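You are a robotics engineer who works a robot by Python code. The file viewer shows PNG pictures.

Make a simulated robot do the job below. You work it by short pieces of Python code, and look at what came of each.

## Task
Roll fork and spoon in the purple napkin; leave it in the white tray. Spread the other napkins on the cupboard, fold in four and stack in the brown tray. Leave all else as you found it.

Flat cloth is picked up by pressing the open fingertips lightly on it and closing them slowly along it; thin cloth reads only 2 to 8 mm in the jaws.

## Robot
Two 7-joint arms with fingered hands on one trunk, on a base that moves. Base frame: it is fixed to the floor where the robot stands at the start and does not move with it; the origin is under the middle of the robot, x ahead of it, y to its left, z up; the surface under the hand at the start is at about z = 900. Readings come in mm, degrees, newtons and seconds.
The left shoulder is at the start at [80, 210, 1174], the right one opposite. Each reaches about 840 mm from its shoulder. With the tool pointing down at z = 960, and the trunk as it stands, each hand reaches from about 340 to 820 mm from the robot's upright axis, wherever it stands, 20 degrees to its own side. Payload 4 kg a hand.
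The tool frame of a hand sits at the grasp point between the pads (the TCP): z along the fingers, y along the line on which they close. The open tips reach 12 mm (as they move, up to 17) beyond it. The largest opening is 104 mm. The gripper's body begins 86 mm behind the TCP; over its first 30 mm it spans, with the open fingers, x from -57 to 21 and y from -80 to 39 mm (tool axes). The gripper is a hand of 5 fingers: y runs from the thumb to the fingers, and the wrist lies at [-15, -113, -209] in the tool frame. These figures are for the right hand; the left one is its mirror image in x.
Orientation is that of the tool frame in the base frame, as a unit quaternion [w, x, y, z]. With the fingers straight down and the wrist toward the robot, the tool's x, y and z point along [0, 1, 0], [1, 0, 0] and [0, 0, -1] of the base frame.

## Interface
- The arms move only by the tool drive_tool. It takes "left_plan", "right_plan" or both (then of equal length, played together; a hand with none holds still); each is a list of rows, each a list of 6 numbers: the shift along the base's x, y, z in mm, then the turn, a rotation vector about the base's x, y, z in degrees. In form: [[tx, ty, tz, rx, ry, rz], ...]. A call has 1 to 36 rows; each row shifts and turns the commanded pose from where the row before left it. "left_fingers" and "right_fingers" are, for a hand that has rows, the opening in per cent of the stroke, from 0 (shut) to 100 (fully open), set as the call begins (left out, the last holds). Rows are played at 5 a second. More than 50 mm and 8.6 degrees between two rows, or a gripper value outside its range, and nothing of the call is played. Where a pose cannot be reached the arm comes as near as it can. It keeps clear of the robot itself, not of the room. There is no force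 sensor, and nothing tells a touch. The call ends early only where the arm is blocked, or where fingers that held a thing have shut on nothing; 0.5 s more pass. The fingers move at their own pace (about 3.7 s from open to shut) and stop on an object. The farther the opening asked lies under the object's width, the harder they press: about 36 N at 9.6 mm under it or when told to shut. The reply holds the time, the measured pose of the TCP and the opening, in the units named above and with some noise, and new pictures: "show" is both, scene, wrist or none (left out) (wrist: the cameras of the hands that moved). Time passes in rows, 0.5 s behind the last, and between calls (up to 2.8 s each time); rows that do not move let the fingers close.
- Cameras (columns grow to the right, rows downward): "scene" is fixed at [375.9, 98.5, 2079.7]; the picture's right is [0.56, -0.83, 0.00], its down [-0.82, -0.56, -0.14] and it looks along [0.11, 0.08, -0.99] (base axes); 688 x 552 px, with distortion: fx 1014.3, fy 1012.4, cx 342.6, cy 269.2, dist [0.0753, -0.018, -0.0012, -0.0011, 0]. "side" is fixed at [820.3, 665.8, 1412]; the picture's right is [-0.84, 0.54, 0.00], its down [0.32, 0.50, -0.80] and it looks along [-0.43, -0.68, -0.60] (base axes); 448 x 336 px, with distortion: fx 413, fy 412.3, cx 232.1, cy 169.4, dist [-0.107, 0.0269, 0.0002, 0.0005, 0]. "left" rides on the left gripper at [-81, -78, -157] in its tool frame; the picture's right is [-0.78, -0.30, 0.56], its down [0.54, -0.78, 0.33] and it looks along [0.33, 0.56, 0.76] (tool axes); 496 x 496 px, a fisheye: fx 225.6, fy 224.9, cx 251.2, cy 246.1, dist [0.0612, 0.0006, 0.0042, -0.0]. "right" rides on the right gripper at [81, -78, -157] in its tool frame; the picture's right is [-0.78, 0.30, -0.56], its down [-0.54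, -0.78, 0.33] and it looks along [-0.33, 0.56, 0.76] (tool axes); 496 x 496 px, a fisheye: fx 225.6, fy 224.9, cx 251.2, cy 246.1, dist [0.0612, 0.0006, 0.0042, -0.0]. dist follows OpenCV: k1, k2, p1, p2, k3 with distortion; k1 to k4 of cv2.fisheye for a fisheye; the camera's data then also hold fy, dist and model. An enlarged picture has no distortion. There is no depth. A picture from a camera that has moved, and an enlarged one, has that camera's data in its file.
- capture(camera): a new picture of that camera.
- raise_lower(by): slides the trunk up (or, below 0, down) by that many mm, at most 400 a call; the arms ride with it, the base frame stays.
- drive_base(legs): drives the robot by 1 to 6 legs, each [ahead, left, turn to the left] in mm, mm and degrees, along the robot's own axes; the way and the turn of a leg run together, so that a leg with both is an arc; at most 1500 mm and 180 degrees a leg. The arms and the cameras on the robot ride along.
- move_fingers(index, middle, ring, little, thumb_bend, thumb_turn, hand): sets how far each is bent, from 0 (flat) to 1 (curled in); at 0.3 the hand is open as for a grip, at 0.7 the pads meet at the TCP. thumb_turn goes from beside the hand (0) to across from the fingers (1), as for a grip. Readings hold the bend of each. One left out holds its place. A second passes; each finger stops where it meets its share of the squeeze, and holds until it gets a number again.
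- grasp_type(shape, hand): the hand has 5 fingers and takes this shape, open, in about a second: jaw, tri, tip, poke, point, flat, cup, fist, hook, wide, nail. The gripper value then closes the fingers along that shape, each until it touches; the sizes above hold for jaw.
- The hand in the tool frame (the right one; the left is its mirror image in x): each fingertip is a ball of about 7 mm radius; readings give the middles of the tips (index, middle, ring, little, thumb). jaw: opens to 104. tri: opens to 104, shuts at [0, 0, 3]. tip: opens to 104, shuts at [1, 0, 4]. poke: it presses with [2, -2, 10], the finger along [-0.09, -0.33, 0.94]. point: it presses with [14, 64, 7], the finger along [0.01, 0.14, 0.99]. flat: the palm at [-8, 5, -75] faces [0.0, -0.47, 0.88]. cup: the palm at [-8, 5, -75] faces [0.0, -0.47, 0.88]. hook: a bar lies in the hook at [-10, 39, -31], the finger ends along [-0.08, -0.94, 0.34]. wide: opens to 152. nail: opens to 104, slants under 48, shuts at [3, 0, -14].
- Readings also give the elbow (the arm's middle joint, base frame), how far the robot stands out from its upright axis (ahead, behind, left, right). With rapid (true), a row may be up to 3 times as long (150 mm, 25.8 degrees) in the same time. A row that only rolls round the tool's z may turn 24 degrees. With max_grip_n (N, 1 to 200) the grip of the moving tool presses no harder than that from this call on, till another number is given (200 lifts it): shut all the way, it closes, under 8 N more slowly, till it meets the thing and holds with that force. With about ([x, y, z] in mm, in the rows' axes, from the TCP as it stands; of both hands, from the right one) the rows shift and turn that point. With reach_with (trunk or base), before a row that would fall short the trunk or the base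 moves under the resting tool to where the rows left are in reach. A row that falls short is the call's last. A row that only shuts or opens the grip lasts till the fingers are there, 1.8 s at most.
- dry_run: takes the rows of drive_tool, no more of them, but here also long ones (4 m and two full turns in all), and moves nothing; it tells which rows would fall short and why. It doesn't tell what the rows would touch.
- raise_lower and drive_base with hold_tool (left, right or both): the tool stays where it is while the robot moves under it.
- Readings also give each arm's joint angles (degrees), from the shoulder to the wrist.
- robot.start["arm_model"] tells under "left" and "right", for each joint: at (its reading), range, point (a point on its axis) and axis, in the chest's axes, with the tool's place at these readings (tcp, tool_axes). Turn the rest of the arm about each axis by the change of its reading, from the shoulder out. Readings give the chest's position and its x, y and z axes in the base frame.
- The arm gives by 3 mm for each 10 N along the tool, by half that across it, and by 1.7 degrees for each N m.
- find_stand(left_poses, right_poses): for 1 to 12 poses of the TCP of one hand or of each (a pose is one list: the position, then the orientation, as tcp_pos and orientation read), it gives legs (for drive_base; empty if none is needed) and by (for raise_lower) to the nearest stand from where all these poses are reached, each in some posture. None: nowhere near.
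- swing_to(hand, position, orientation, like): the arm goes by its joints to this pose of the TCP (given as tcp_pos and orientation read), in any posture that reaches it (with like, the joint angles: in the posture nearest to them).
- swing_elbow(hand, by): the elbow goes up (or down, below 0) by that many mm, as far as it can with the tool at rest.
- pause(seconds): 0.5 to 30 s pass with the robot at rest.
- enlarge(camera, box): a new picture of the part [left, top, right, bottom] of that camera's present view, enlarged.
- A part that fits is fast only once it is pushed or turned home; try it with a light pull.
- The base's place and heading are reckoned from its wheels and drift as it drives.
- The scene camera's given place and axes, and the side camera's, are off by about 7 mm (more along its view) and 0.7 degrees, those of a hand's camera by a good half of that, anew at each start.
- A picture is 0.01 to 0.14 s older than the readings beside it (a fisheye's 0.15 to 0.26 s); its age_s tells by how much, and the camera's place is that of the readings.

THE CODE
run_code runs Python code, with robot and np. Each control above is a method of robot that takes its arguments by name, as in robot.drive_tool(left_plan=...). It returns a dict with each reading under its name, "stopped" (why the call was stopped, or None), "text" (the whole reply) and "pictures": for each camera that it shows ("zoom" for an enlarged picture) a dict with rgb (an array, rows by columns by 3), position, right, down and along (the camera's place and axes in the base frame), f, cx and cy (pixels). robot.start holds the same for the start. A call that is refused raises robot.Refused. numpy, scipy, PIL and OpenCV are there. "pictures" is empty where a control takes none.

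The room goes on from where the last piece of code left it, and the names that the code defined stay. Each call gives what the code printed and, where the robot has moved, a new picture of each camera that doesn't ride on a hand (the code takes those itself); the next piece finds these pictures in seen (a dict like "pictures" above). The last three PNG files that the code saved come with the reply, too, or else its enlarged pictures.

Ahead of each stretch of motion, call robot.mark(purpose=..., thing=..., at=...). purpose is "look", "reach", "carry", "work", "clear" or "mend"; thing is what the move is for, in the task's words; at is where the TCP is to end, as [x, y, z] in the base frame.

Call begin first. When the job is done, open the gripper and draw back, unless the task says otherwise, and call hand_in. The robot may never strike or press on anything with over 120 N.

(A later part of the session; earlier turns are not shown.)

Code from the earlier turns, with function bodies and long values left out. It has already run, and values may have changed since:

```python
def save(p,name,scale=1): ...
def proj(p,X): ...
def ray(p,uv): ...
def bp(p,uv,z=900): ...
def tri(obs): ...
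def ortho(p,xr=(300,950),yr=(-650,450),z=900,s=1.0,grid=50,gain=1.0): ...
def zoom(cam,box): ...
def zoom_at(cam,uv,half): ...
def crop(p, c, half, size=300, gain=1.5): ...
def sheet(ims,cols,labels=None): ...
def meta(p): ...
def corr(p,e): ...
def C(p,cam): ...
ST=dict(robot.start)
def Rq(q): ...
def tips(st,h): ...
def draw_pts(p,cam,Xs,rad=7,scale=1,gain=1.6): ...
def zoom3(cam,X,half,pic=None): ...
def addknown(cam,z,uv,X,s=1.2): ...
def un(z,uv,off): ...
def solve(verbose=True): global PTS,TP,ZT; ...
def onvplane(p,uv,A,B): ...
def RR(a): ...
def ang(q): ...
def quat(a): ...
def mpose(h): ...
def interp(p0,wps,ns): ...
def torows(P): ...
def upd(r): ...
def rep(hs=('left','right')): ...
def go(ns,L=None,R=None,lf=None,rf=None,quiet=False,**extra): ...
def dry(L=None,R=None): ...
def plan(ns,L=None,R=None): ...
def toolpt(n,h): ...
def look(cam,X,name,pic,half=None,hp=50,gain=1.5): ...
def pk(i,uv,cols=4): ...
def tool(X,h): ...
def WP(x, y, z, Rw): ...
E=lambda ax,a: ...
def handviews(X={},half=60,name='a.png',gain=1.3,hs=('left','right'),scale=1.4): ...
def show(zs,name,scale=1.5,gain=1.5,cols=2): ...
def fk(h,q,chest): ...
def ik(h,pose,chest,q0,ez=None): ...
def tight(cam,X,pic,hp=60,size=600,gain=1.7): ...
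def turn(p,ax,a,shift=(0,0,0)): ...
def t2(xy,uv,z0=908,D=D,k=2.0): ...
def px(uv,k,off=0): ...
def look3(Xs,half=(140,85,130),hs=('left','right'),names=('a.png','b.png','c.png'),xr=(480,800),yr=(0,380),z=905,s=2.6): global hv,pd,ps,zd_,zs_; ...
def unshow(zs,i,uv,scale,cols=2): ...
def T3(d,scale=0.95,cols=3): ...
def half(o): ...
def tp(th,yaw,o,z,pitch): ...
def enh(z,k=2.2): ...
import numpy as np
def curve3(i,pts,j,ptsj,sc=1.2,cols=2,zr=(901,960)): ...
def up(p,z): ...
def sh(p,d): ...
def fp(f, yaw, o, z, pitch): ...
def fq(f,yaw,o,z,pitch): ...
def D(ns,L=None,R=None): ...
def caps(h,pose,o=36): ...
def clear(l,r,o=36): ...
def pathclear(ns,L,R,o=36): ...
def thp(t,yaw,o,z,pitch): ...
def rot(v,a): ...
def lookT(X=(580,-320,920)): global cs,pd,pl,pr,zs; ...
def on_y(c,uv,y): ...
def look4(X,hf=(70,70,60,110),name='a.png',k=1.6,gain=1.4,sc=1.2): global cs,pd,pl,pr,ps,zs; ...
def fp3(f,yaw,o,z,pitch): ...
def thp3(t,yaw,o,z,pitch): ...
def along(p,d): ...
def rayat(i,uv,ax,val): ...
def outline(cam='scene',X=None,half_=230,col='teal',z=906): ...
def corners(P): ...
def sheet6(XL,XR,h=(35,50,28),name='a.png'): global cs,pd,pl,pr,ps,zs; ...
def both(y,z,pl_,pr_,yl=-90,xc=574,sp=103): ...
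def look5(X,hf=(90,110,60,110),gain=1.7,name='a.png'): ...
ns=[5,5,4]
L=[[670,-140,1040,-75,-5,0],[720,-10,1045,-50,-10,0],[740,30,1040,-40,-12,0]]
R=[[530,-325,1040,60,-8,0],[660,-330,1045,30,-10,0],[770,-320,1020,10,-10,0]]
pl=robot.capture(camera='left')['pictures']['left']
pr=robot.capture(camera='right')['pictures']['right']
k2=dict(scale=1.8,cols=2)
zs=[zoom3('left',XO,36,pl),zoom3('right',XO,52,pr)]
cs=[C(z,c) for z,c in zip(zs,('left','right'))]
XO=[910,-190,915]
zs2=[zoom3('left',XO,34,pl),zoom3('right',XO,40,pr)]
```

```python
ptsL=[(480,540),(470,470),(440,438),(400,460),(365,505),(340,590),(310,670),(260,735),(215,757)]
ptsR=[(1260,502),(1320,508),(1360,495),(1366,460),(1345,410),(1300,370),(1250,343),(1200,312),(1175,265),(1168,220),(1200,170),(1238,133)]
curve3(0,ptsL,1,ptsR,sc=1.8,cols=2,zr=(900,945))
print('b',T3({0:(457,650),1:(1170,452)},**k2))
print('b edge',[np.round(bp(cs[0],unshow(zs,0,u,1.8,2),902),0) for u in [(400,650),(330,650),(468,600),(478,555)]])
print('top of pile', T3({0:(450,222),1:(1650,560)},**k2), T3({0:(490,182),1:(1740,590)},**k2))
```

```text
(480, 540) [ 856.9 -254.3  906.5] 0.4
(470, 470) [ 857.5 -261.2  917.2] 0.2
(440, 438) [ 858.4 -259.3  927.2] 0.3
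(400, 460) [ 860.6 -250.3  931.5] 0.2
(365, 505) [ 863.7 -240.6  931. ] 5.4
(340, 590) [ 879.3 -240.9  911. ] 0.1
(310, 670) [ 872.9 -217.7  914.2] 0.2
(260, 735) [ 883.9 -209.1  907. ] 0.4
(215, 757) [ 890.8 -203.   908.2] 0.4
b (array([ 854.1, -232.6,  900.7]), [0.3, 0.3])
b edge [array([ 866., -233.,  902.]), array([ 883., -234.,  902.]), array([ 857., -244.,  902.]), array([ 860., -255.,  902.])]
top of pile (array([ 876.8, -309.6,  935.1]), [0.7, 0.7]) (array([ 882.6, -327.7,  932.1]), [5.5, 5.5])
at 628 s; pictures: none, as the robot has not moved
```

```python
ns=[6,3,3,1]
R=[thp3((815,-235),-12,36,960,-28),thp3((838,-234),-20,36,915,-35),thp3((860,-240),-20,36,913,-35),thp3((860.5,-240),-20,36,906,-35)]
print(np.round(R,1)); print(pathclear(ns,None,R,36))
R2=[thp3((822,-205),-35,36,906,-25),thp3((822,-205),-35,36,906,-0.5)]
D(ns+[3,3],None,R+R2)
robot.mark(purpose='reach',thing='orange napkin',at=R[-1][:3])
go(ns,None,R,rf=36)
print(tips(ST,'right').round(1)[[0,1,4]])
def lookO(X,h=(40,60),name='a.png',gain=1.25):
    global pl,pr,zs,cs
    pl=robot.capture(camera='left')['pictures']['left']; pr=robot.capture(camera='right')['pictures']['right']
    zs=[zoom3('left',X,h[0],pl),zoom3('right',X,h[1],pr)]; cs=[C(z,c) for z,c in zip(zs,('left','right'))]
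    show([enh(z,1.8) for z in zs],name,1.8,gain,2)
lookO([865,-240,912])
```

```text
[[ 835.7 -239.4  976.1  -12.   -28.     0. ]
 [ 855.9 -240.5  933.6  -20.   -35.     0. ]
 [ 877.9 -246.5  931.6  -20.   -35.     0. ]
 [ 878.4 -246.5  924.6  -20.   -35.     0. ]]
(np.float64(84.3), 9)
['every row is in reach']
right pose [ 878.6 -245.6  925.6  -20.1  -34.9    0.3] err [ 0.2  0.9  1.  -0.1  0.1  0.3] w 34.4 bend [0.55, 0.56, 0.95, 0.96, 0.58, 1.0] 
   J [34.3, 59.4, -93.4, 65.8, -15.7, -53.4, 95.6] elbow [444.0, -374.0, 1101.0]
t 630.6 stopped None chest [166.0, -0.6, 1253.1]
[[ 903.6 -246.9  936.9]
 [ 896.9 -261.7  936.9]
 [ 861.8 -239.4  909.2]]
at 631 s; pictures: scene, side, a.png
```

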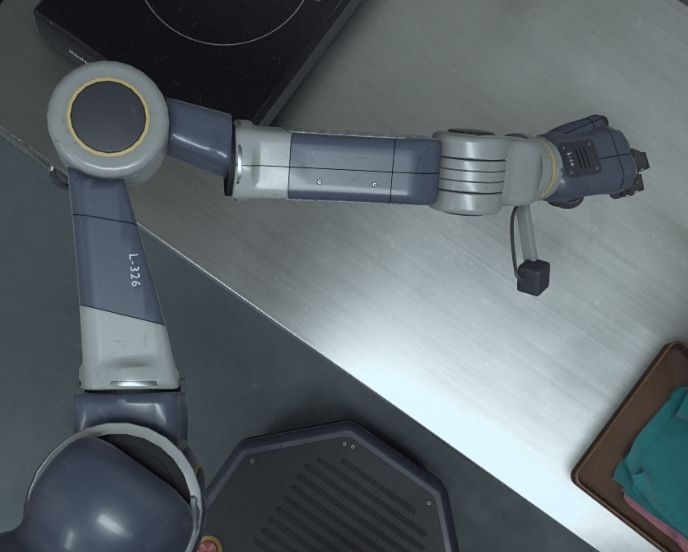

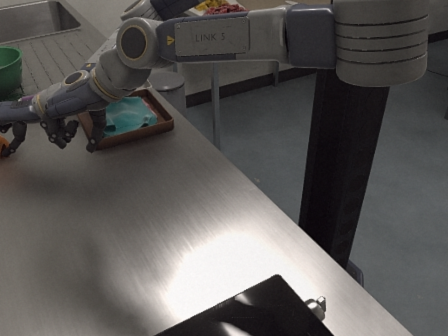

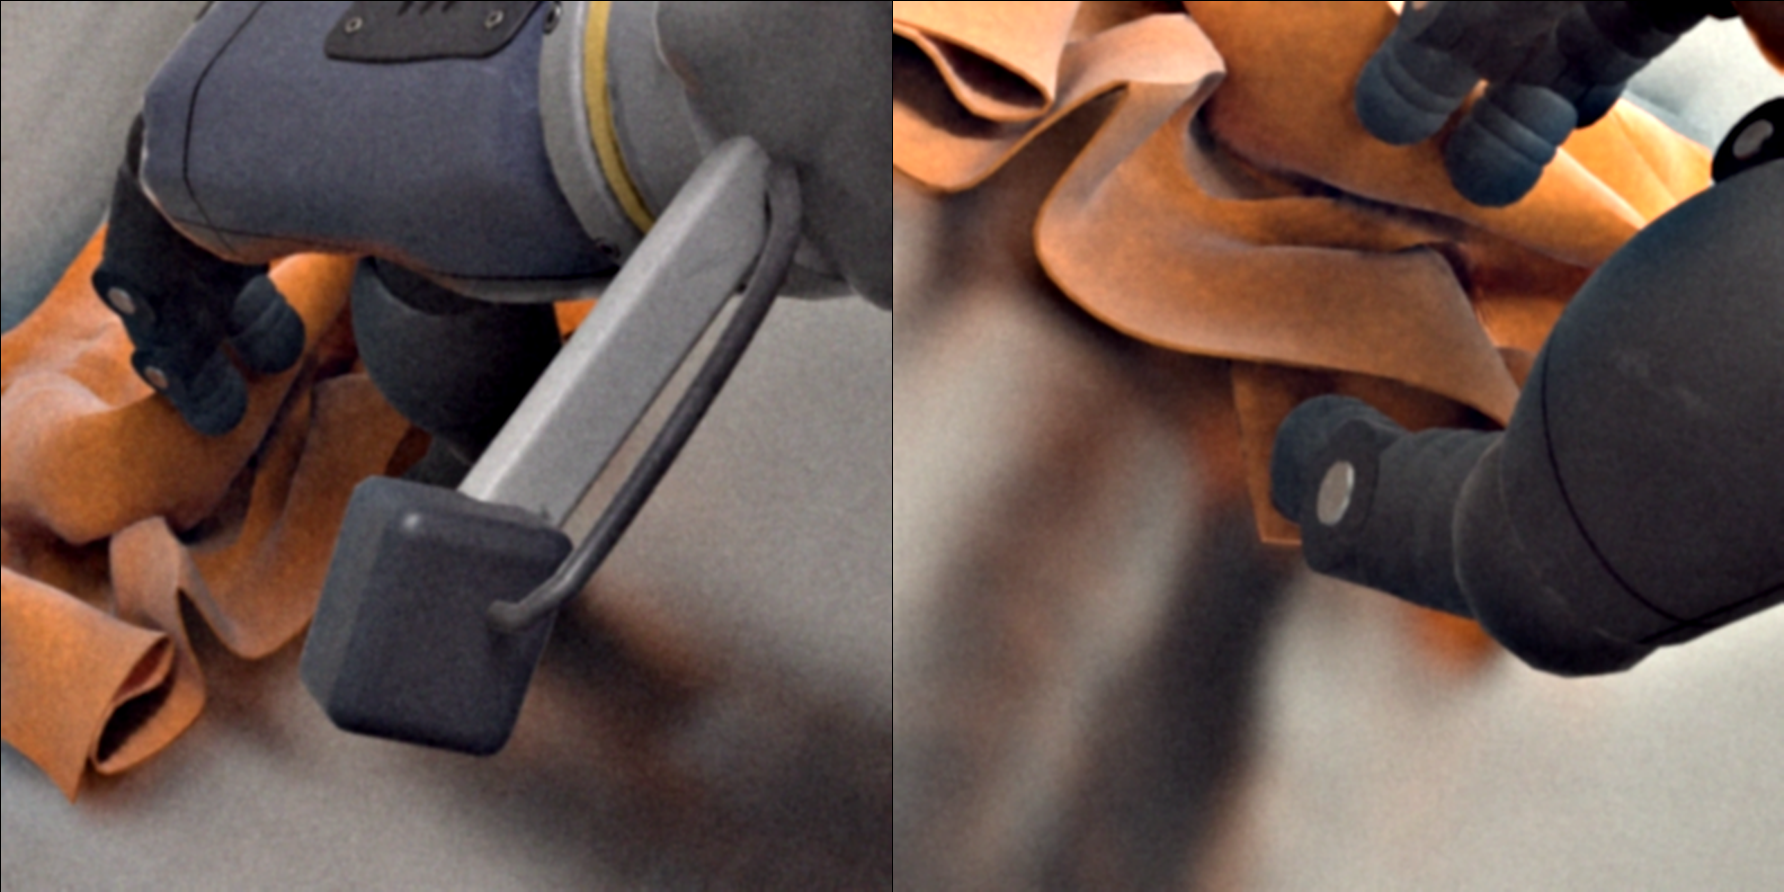

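```python
R=[thp3((812,-203),-28,36,906,-32)]
robot.mark(purpose='work',thing='orange napkin',at=R[-1][:3])
go([7],None,R)
print(tips(ST,'right').round(1)[[0,1,4]])
lookO([845,-225,912],h=(55,85))
```

```text
right pose [ 830.5 -212.   925.5  -27.7  -32.    -0.1] err [ 0.9  0.4  2.   0.3  0.  -0.1] w 38.5 bend [0.55, 0.56, 0.95, 0.96, 0.54, 1.0] 
   J [30.9, 56.1, -91.8, 74.1, -13.8, -71.9, 94.4] elbow [446.0, -356.0, 1087.0]
t 632.5 stopped None chest [166.2, -0.4, 1253.8]
[[ 855.6 -217.   935.5]
 [ 847.  -230.6  935.7]
 [ 812.3 -202.1  909.9]]
at 632 s; pictures: scene, side, a.png
```

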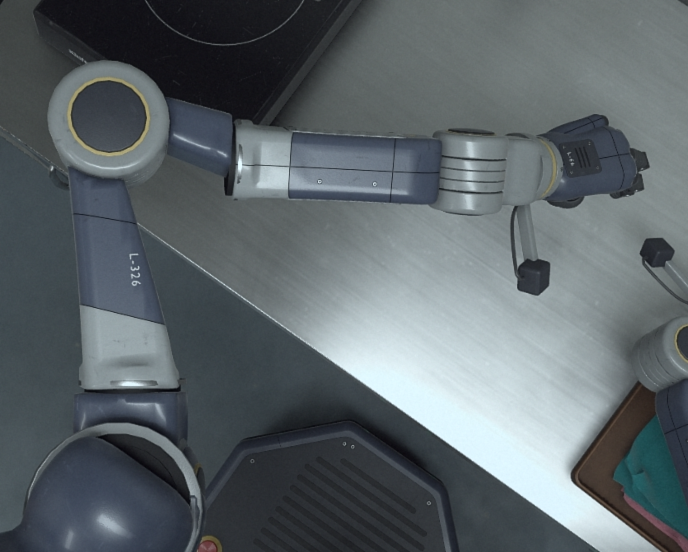

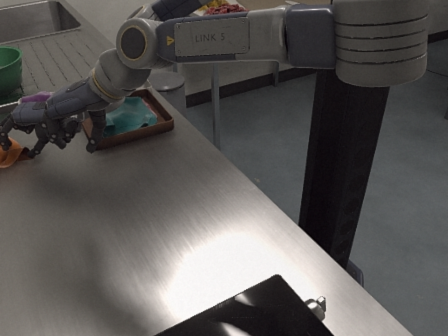

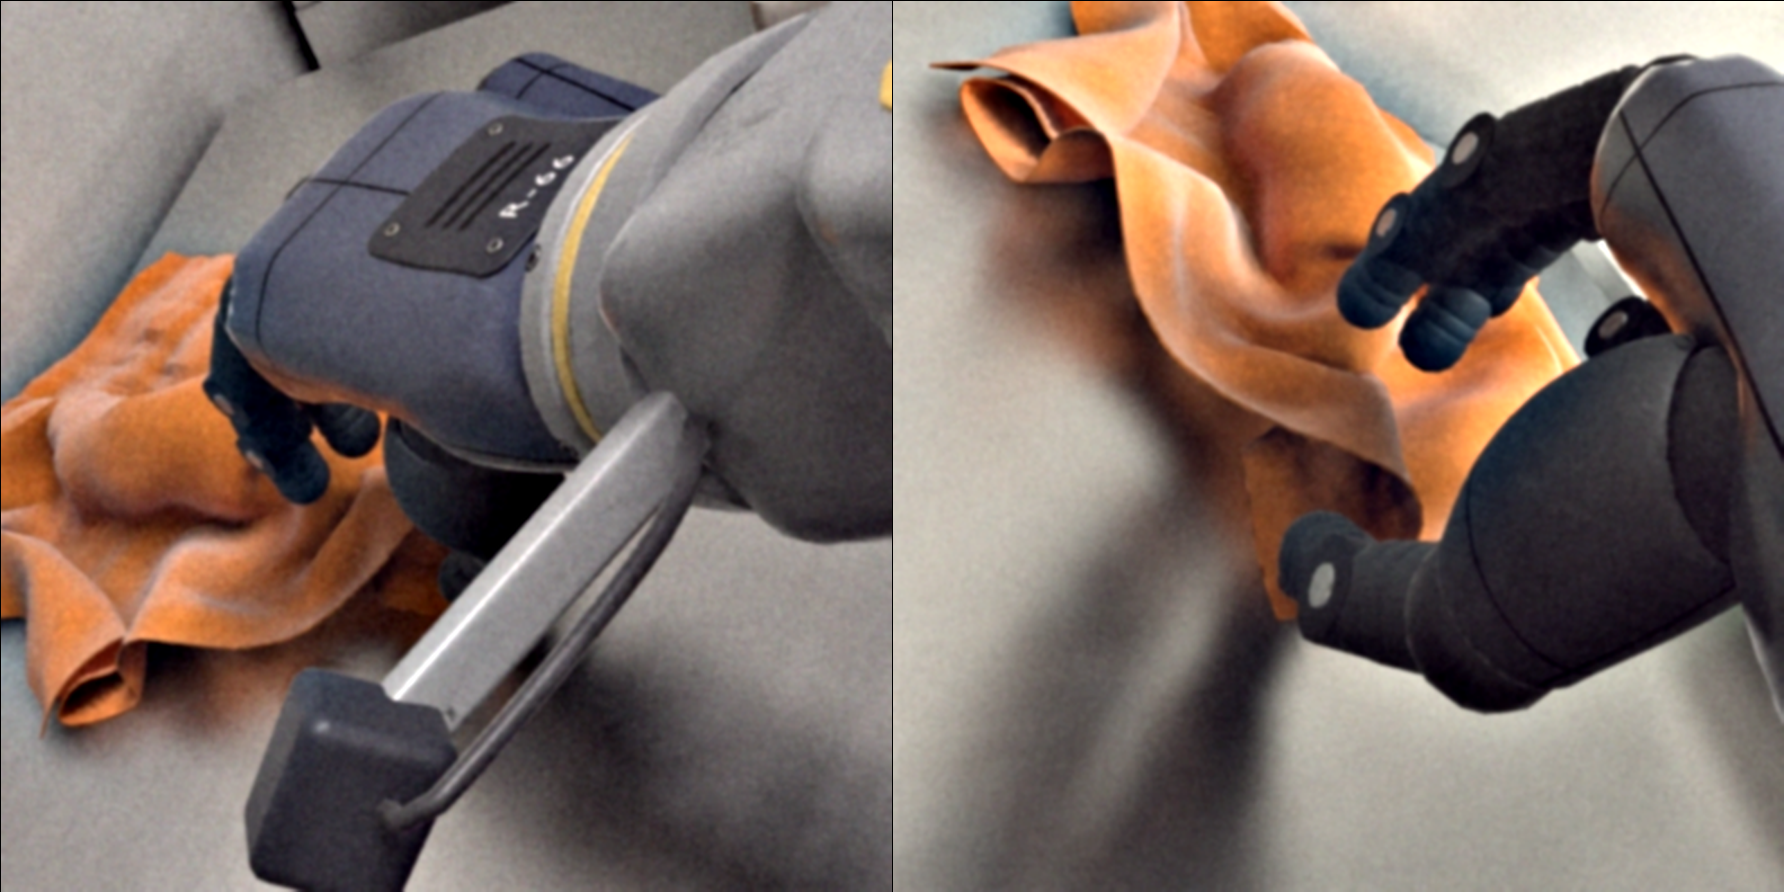

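```python
ptsL=[(415,535),(385,555),(340,595),(300,632),(250,648),(190,645),(135,640)]
ptsR=[(1420,530),(1412,492),(1385,465),(1350,450),(1280,420),(1200,370),(1150,320),(1125,250),(1113,150)]
curve3(0,ptsL,1,ptsR,sc=1.8,cols=2,zr=(900,945))
print('a',T3({0:(45,738),1:(930,66)},**k2))
print('flap edge',[np.round(bp(cs[1],unshow(zs,1,u,1.8,2),902),0) for u in [(1278,620),(1258,530),(1243,450),(1275,428),(1420,535)]])
```

```text
(415, 535) [ 824.1 -205.   922.8] 0.1
(385, 555) [ 847.7 -217.7  902.5] 0.1
(340, 595) [ 858.  -206.3  900. ] 0.5
(300, 632) [ 856.  -185.2  909.8] 0.2
(250, 648) [ 868.6 -178.7  911.2] 0.4
(190, 645) [ 887.2 -177.2  914.8] 0.2
(135, 640) [ 907.1 -177.8  916.8] 4.8
a (array([ 937.3, -149.8,  903.4]), [0.6, 0.6])
flap edge [array([ 803., -193.,  902.]), array([ 821., -196.,  902.]), array([ 840., -200.,  902.]), array([ 847., -212.,  902.]), array([ 822., -244.,  902.])]
at 632 s; pictures: none, as the robot has not moved
```

```python
ns=[7,7]
R=[thp3((762,-125),-25,36,906,-28),thp3((700,-55),-20,36,906,-26)]
L=[[735,150,1040,-38,-12,0],[720,250,1040,-35,-12,0]]
print(pathclear(ns,L,R,36)); D(ns,L,R)
robot.mark(purpose='work',thing='orange napkin',at=R[-1][:3])
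go(ns,L,R)
print(tips(ST,'right').round(1)[[0,1,4]])
lookO([790,-110,912],h=(75,130))
```

```text
(np.float64(45.8), 0)
['every row is in reach']
left pose [ 719.9  248.7 1039.8  -35.1  -12.1    0.1] err [-0.1 -1.3 -0.2 -0.1 -0.1  0.1] w 31.4 bend [0.58, 0.58, 0.95, 0.96, 0.58, 1.0] 
   J [68.0, 88.8, -95.6, 93.1, 100.8, -36.3, -16.5] elbow [338.0, 495.0, 1250.0]
right pose [721.  -60.7 924.5 -20.2 -26.2  -0.1] err [ 0.6  1.7  3.1 -0.2 -0.2 -0.1] w 37.4 bend [0.55, 0.56, 0.95, 0.96, 0.55, 1.0] 
   J [17.5, 51.0, -92.7, 88.7, -12.1, -91.6, 94.1] elbow [459.0, -300.0, 1066.0]
t 636.5 stopped None chest [165.4, 0.6, 1254.2]
[[747.4 -62.6 932. ]
 [740.6 -77.3 932.3]
 [699.7 -53.  909.1]]
at 637 s; pictures: scene, side, a.png
```

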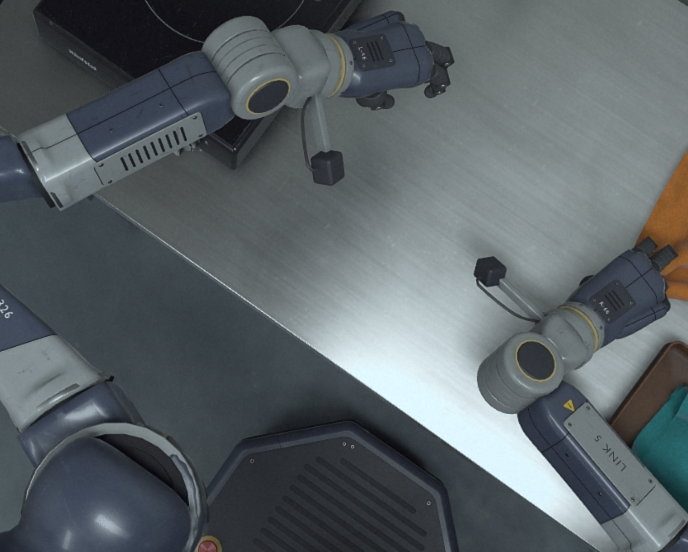

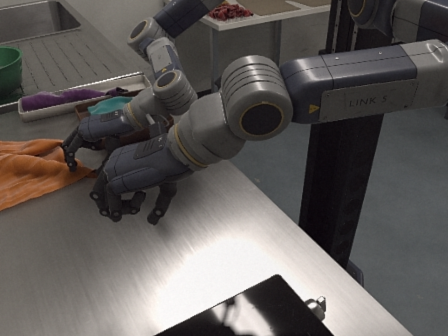

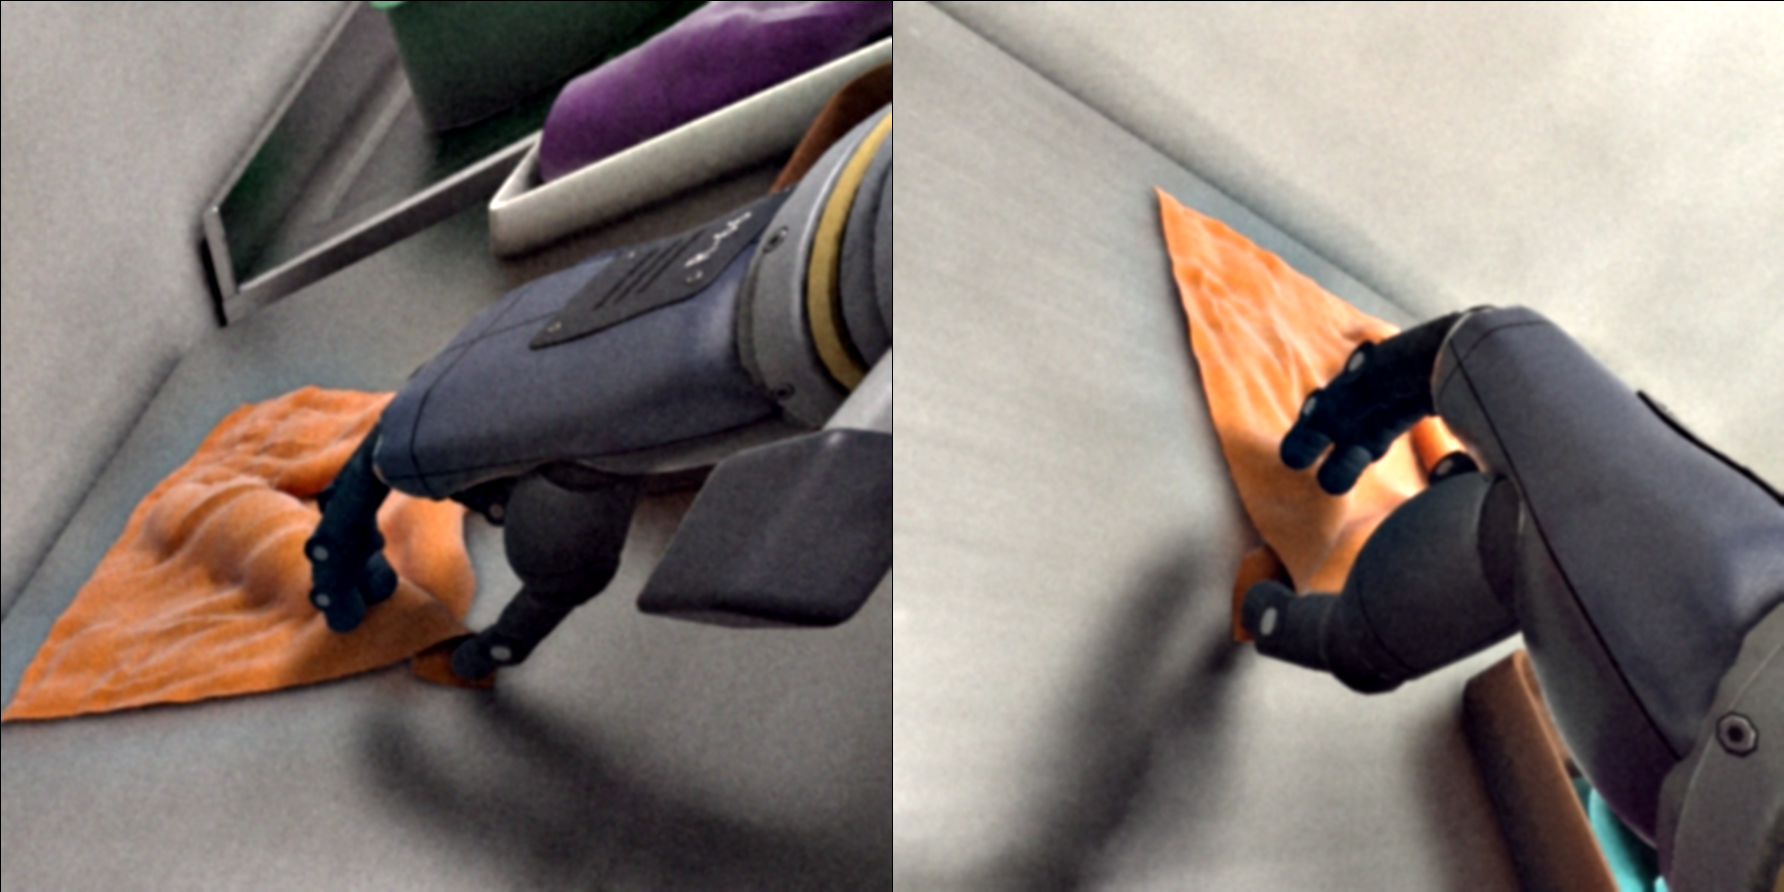

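```python
pd=robot.capture(camera='side')['pictures']['side']; ps=robot.capture(camera='scene')['pictures']['scene']
pl=robot.capture(camera='left')['pictures']['left']; pr=robot.capture(camera='right')['pictures']['right']
zs=[zoom3('left',[850,-120,905],105,pl),zoom3('right',[830,-130,905],110,pr),zoom3('side',[790,-120,905],60,pd),zoom3('right',[725,-75,905],45,pr)]
cs=[C(z,c) for z,c in zip(zs,('left','right','side','right'))]
show([enh(z,1.6) for z in zs],'a.png',1.2,1.2,2)
ortho(cs[0],(650,1030),(-380,40),905,2.2,20,1.2).save('b.png')
```

```text
at 637 s; pictures: a.png, b.png
```

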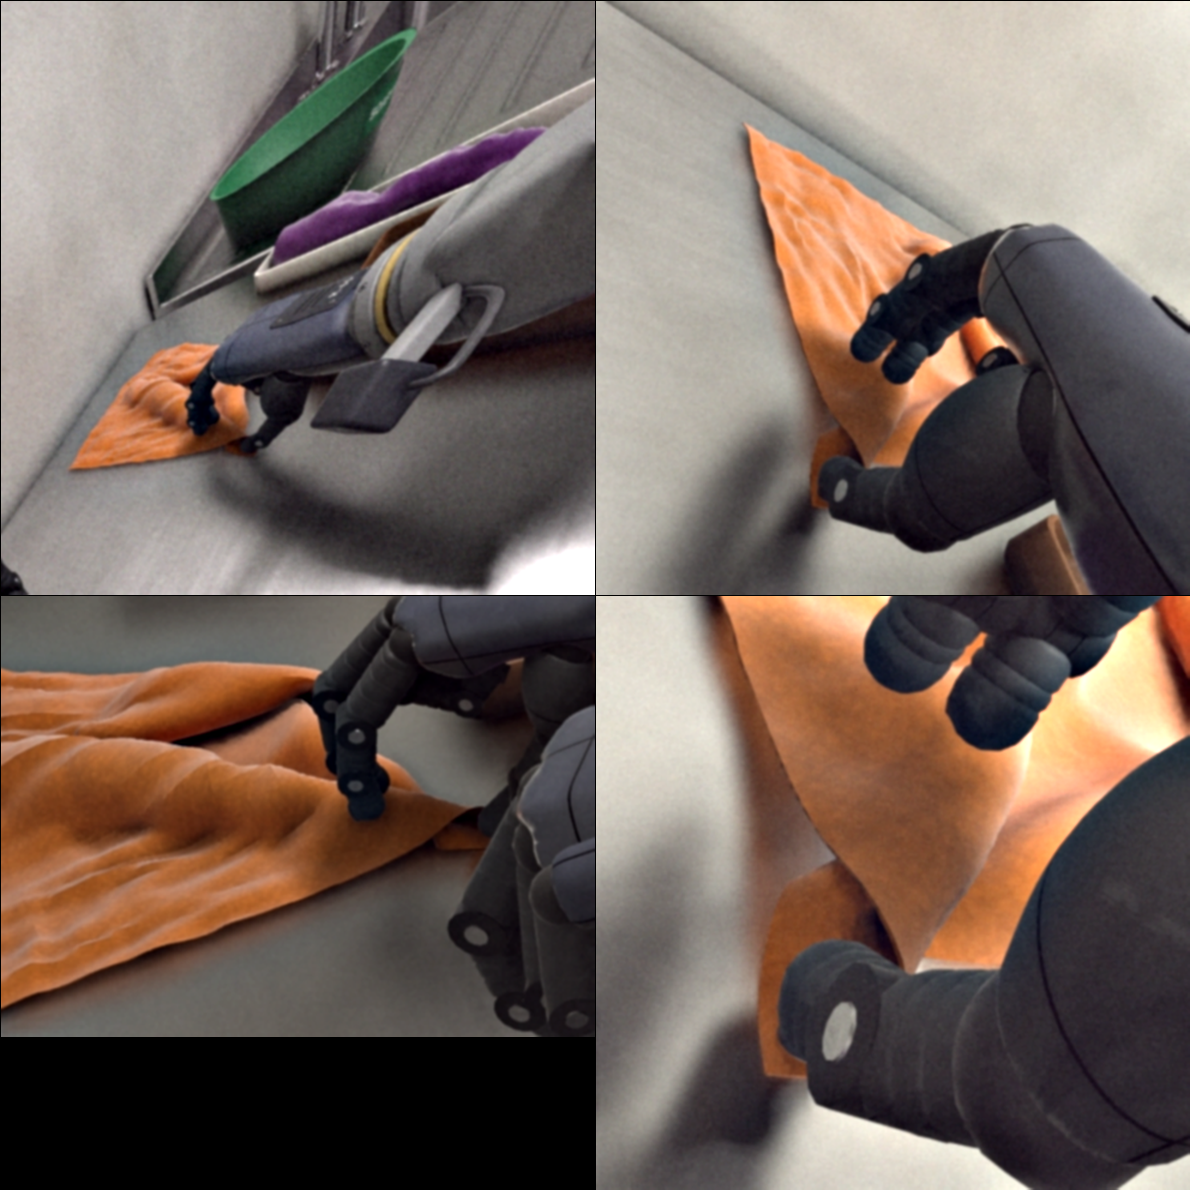

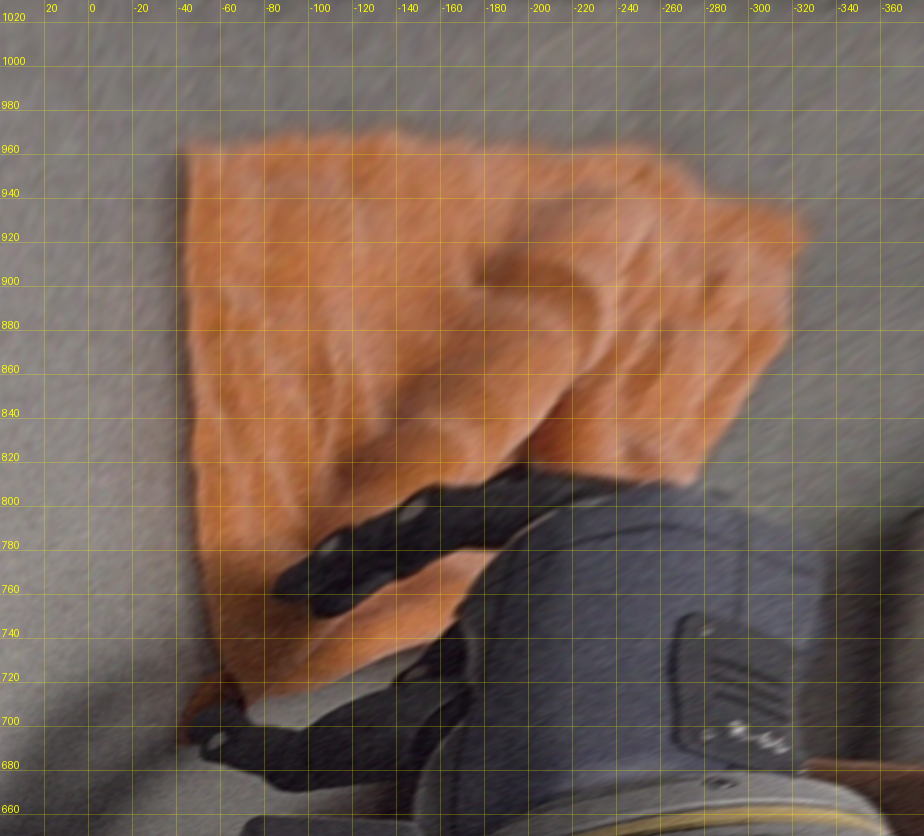

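```python
ns=[6,7]
R=[thp3((672,35),-12,36,906,-24),thp3((600,125),-5,36,906,-22)]
L=[[730,300,1045,-40,-10,0],[730,340,1050,-45,-8,0]]
print(pathclear(ns,L,R,36)); D(ns,L,R)
robot.mark(purpose='work',thing='orange napkin',at=R[-1][:3])
go(ns,L,R)
print(tips(ST,'right').round(1)[[0,1,4]])
look3([740,0,905],half=(220,90,110),xr=(540,920),yr=(-220,220),z=906,s=2.2)
```

```text
(np.float64(174.4), 0)
['every row is in reach']
left pose [ 729.6  338.8 1049.6  -45.4   -8.1    0. ] err [-0.4 -1.2 -0.4 -0.4 -0.1  0. ] w 31.4 bend [0.58, 0.58, 0.95, 0.96, 0.58, 1.0] 
   J [67.3, 85.0, -85.5, 72.2, 116.0, -59.7, -48.8] elbow [341.0, 492.0, 1226.0]
right pose [624.1 124.9 923.1  -5.3 -22.4   0.2] err [ 1.5  1.9  3.3 -0.3 -0.4  0.2] w 37.0 bend [0.55, 0.56, 0.95, 0.96, 0.56, 1.0] 
   J [-14.1, 52.0, -84.9, 81.8, -7.3, -97.6, 96.0] elbow [475.0, -173.0, 1067.0]
t 639.6 stopped None chest [165.5, 1.1, 1253.6]
[[650.5 129.8 928.9]
 [647.8 113.9 929.2]
 [600.6 127.  909.3]]
at 640 s; pictures: scene, side, a.png, b.png, c.png
```

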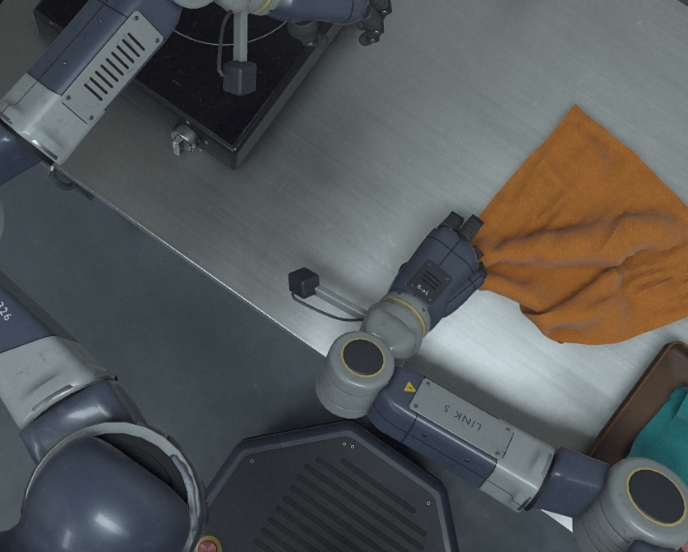

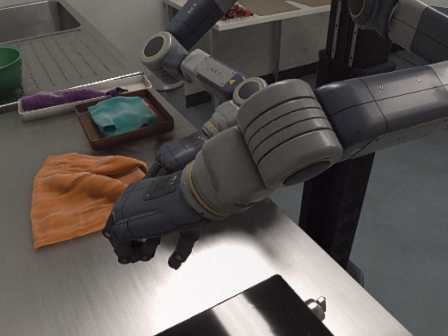

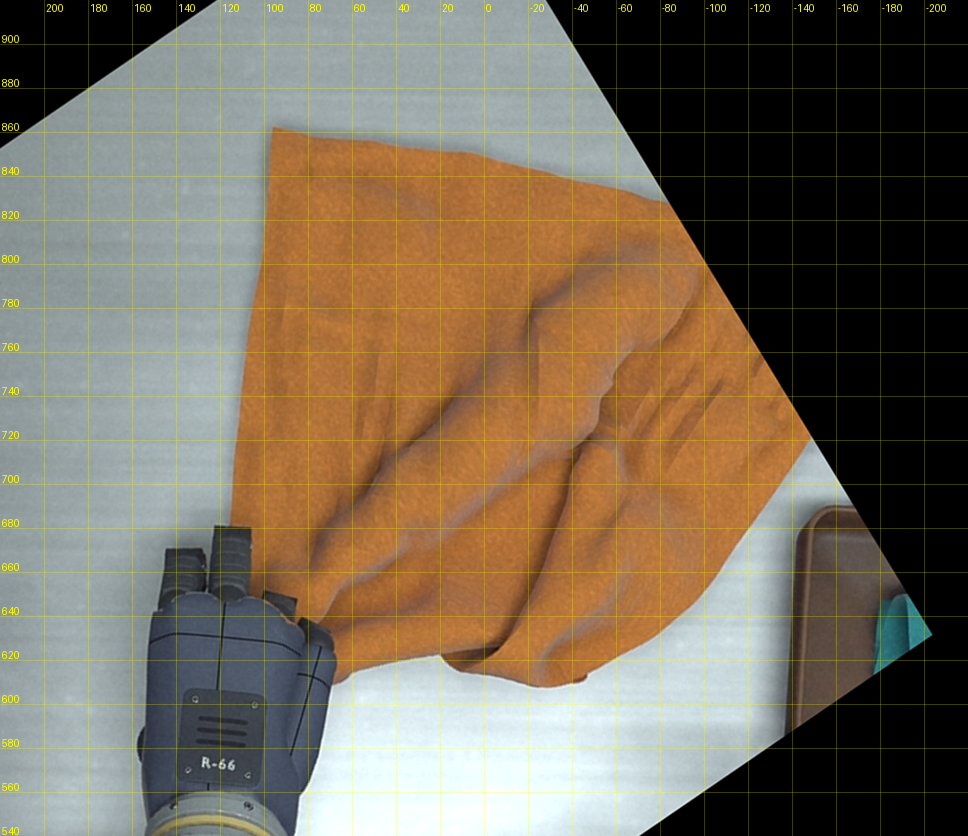

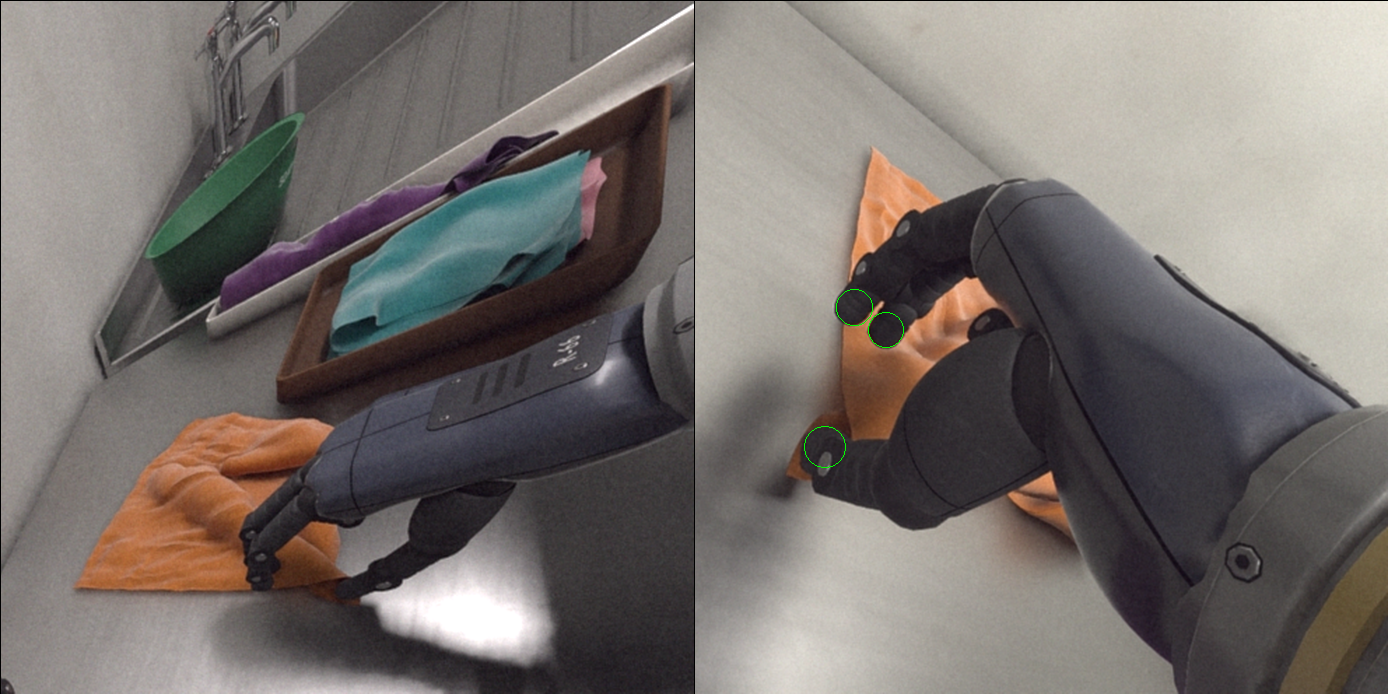

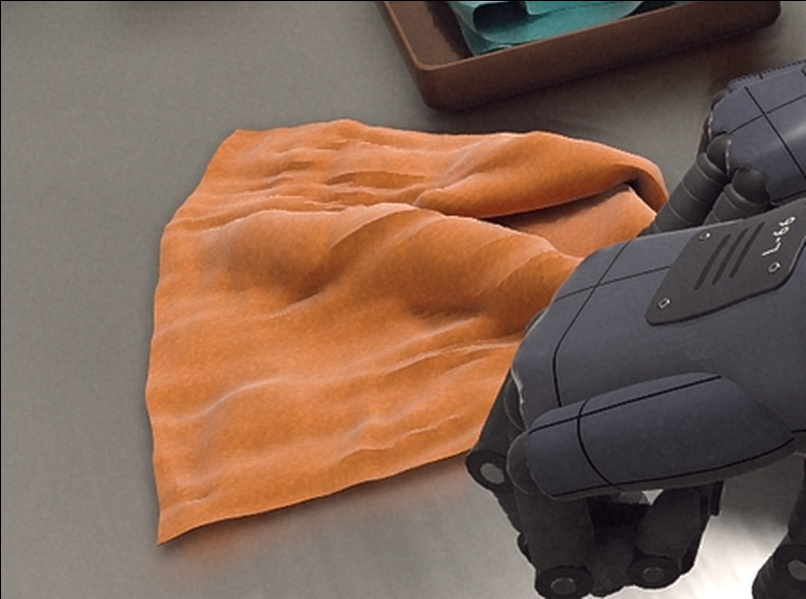

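```python
R=[thp3((528,197),20,36,906,-18)]
print(np.round(R,1)); 
Lp=[[760,300,1020,-60,-5,0]]
print(pathclear([7],Lp,R,36))
# later poses
L=Lp+[[765,140,1000,-100,0,0],[765,140,910,-104,0,0],[700,170,1100,-95,0,0],[560,185,1215,-90,0,0],[432,185,1210,-90,0,0],[432,185,1150,-90,0,0],[600,185,1080,-90,0,0],[780,185,912,-90,0,0]]
RR_=R+[[640,20,1000,55,0,0],[715,-70,910,76,0,0],[680,-40,1100,85,0,0],[560,-25,1215,90,0,0],[432,-25,1210,90,0,0],[432,-25,1150,90,0,0],[600,-25,1080,90,0,0],[780,-25,912,90,0,0]]
D([3,3,2,3,3,3,2,3,3],L,RR_)
```

```text
[[550.2 205.1 918.2  20.  -18.    0. ]]
(np.float64(172.7), 4)
['every row is in reach']
at 640 s; pictures: scene, side
```

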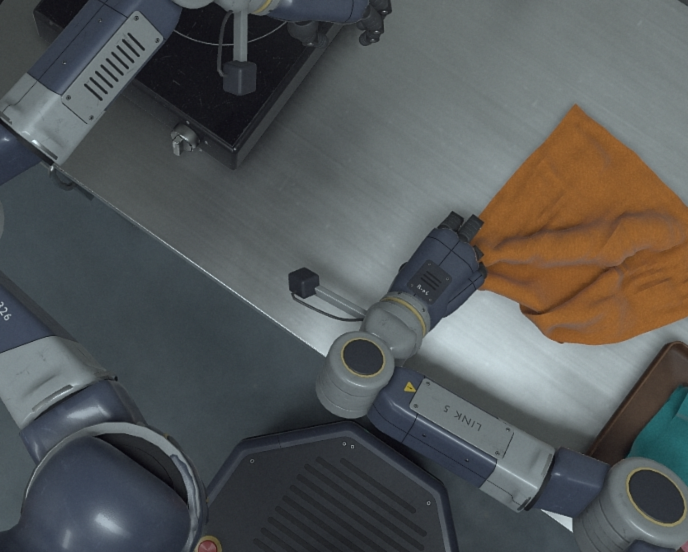

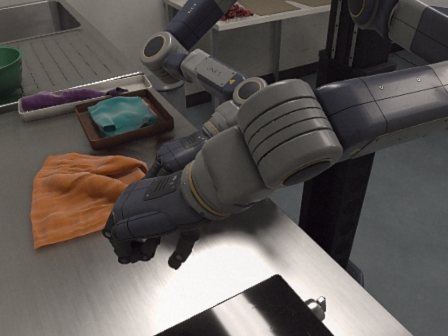

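```python
ns=[7,2,5]
R=[thp3((528,197),15,36,906,-18),thp3((530,195),18,36,950,-14),[640,10,1010,55,-3,0]]
L=[[745,320,1040,-55,-6,0],[750,305,1035,-62,-5,0],[765,230,1010,-88,-2,0]]
print(pathclear(ns,L,R,36)); D(ns,L,R)
robot.mark(purpose='work',thing='orange napkin',at=R[0][:3])
go(ns[:1],L[:1],R[:1],quiet=True)
robot.mark(purpose='reach',thing='orange napkin',at=[715,-70,910])
go(ns[1:],L[1:],R[1:])
look3([680,50,905],half=(230,100,150),xr=(480,860),yr=(-160,260),z=905,s=2.2)
```

```text
(np.float64(135.3), 12)
['every row is in reach']
left pose [ 764.6  228.9 1010.4  -87.8   -2.2   -0. ] err [-0.4 -1.1  0.4  0.2 -0.2 -0. ] w 31.4 bend [0.58, 0.58, 0.95, 0.96, 0.58, 1.0] 
   J [35.7, 83.6, -83.9, 41.3, 120.1, -84.4, -84.7] elbow [474.0, 399.0, 1219.0]
right pose [ 640.9    9.9 1009.7   54.9   -3.    -0. ] err [ 0.9 -0.1 -0.3 -0.1 -0.  -0. ] w 35.5 bend [0.55, 0.56, 0.95, 0.96, 0.57, 1.0] 
   J [30.6, 66.0, -77.8, 100.0, 61.4, -65.4, 9.2] elbow [466.0, -367.0, 1128.0]
t 644.6 stopped None chest [166.9, 0.0, 1254.3]
at 645 s; pictures: scene, side, a.png, b.png, c.png
```

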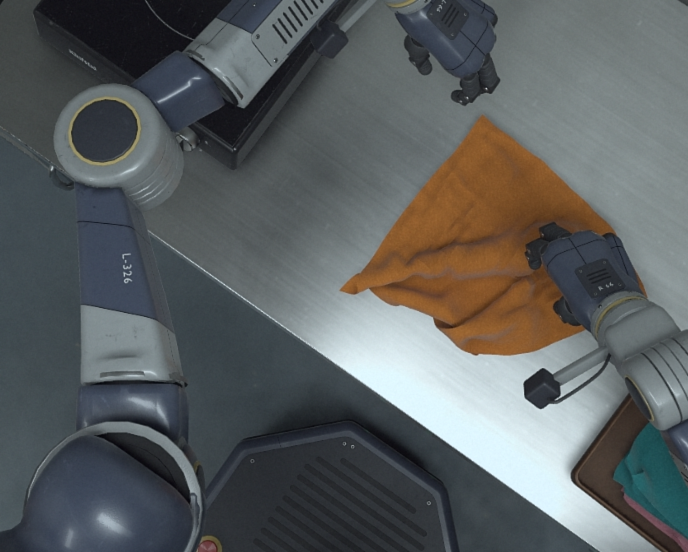

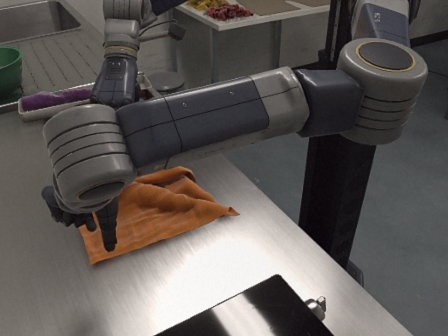

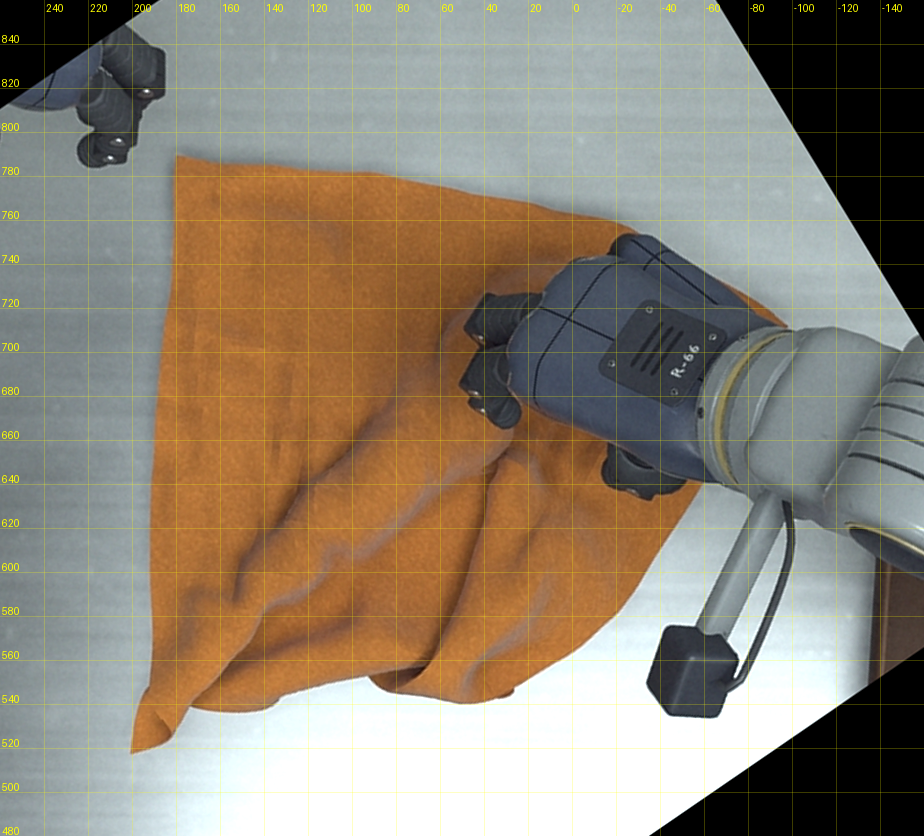

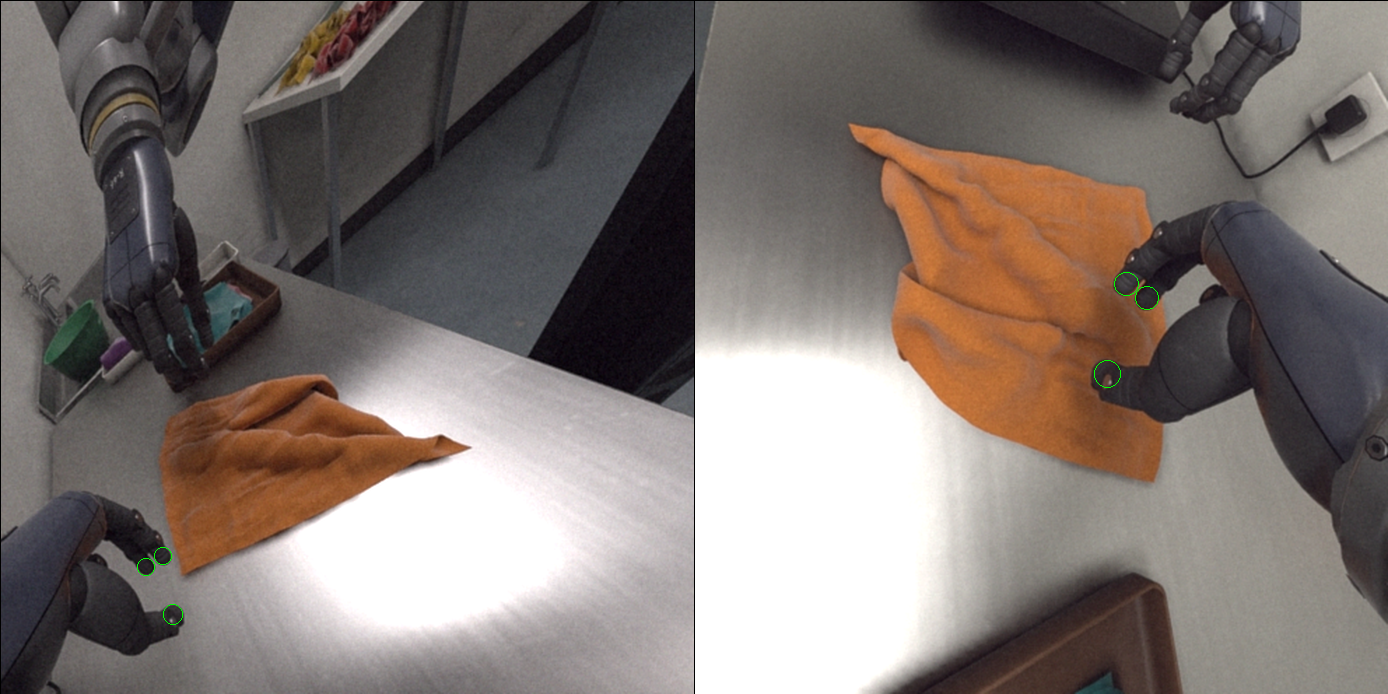

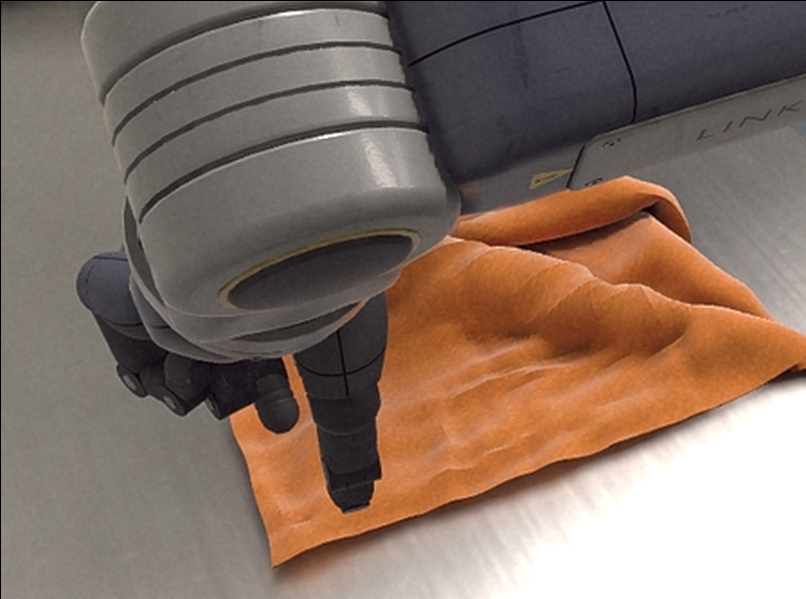

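```python
pr=robot.capture(camera='right')['pictures']['right']
z_=zoom3('right',[700,-50,903],70,pr); c_=C(z_,'right')
ortho(c_,(620,780),(-130,30),903,5,10,1.1).save('a.png')
```

```text
at 645 s; pictures: a.png
```

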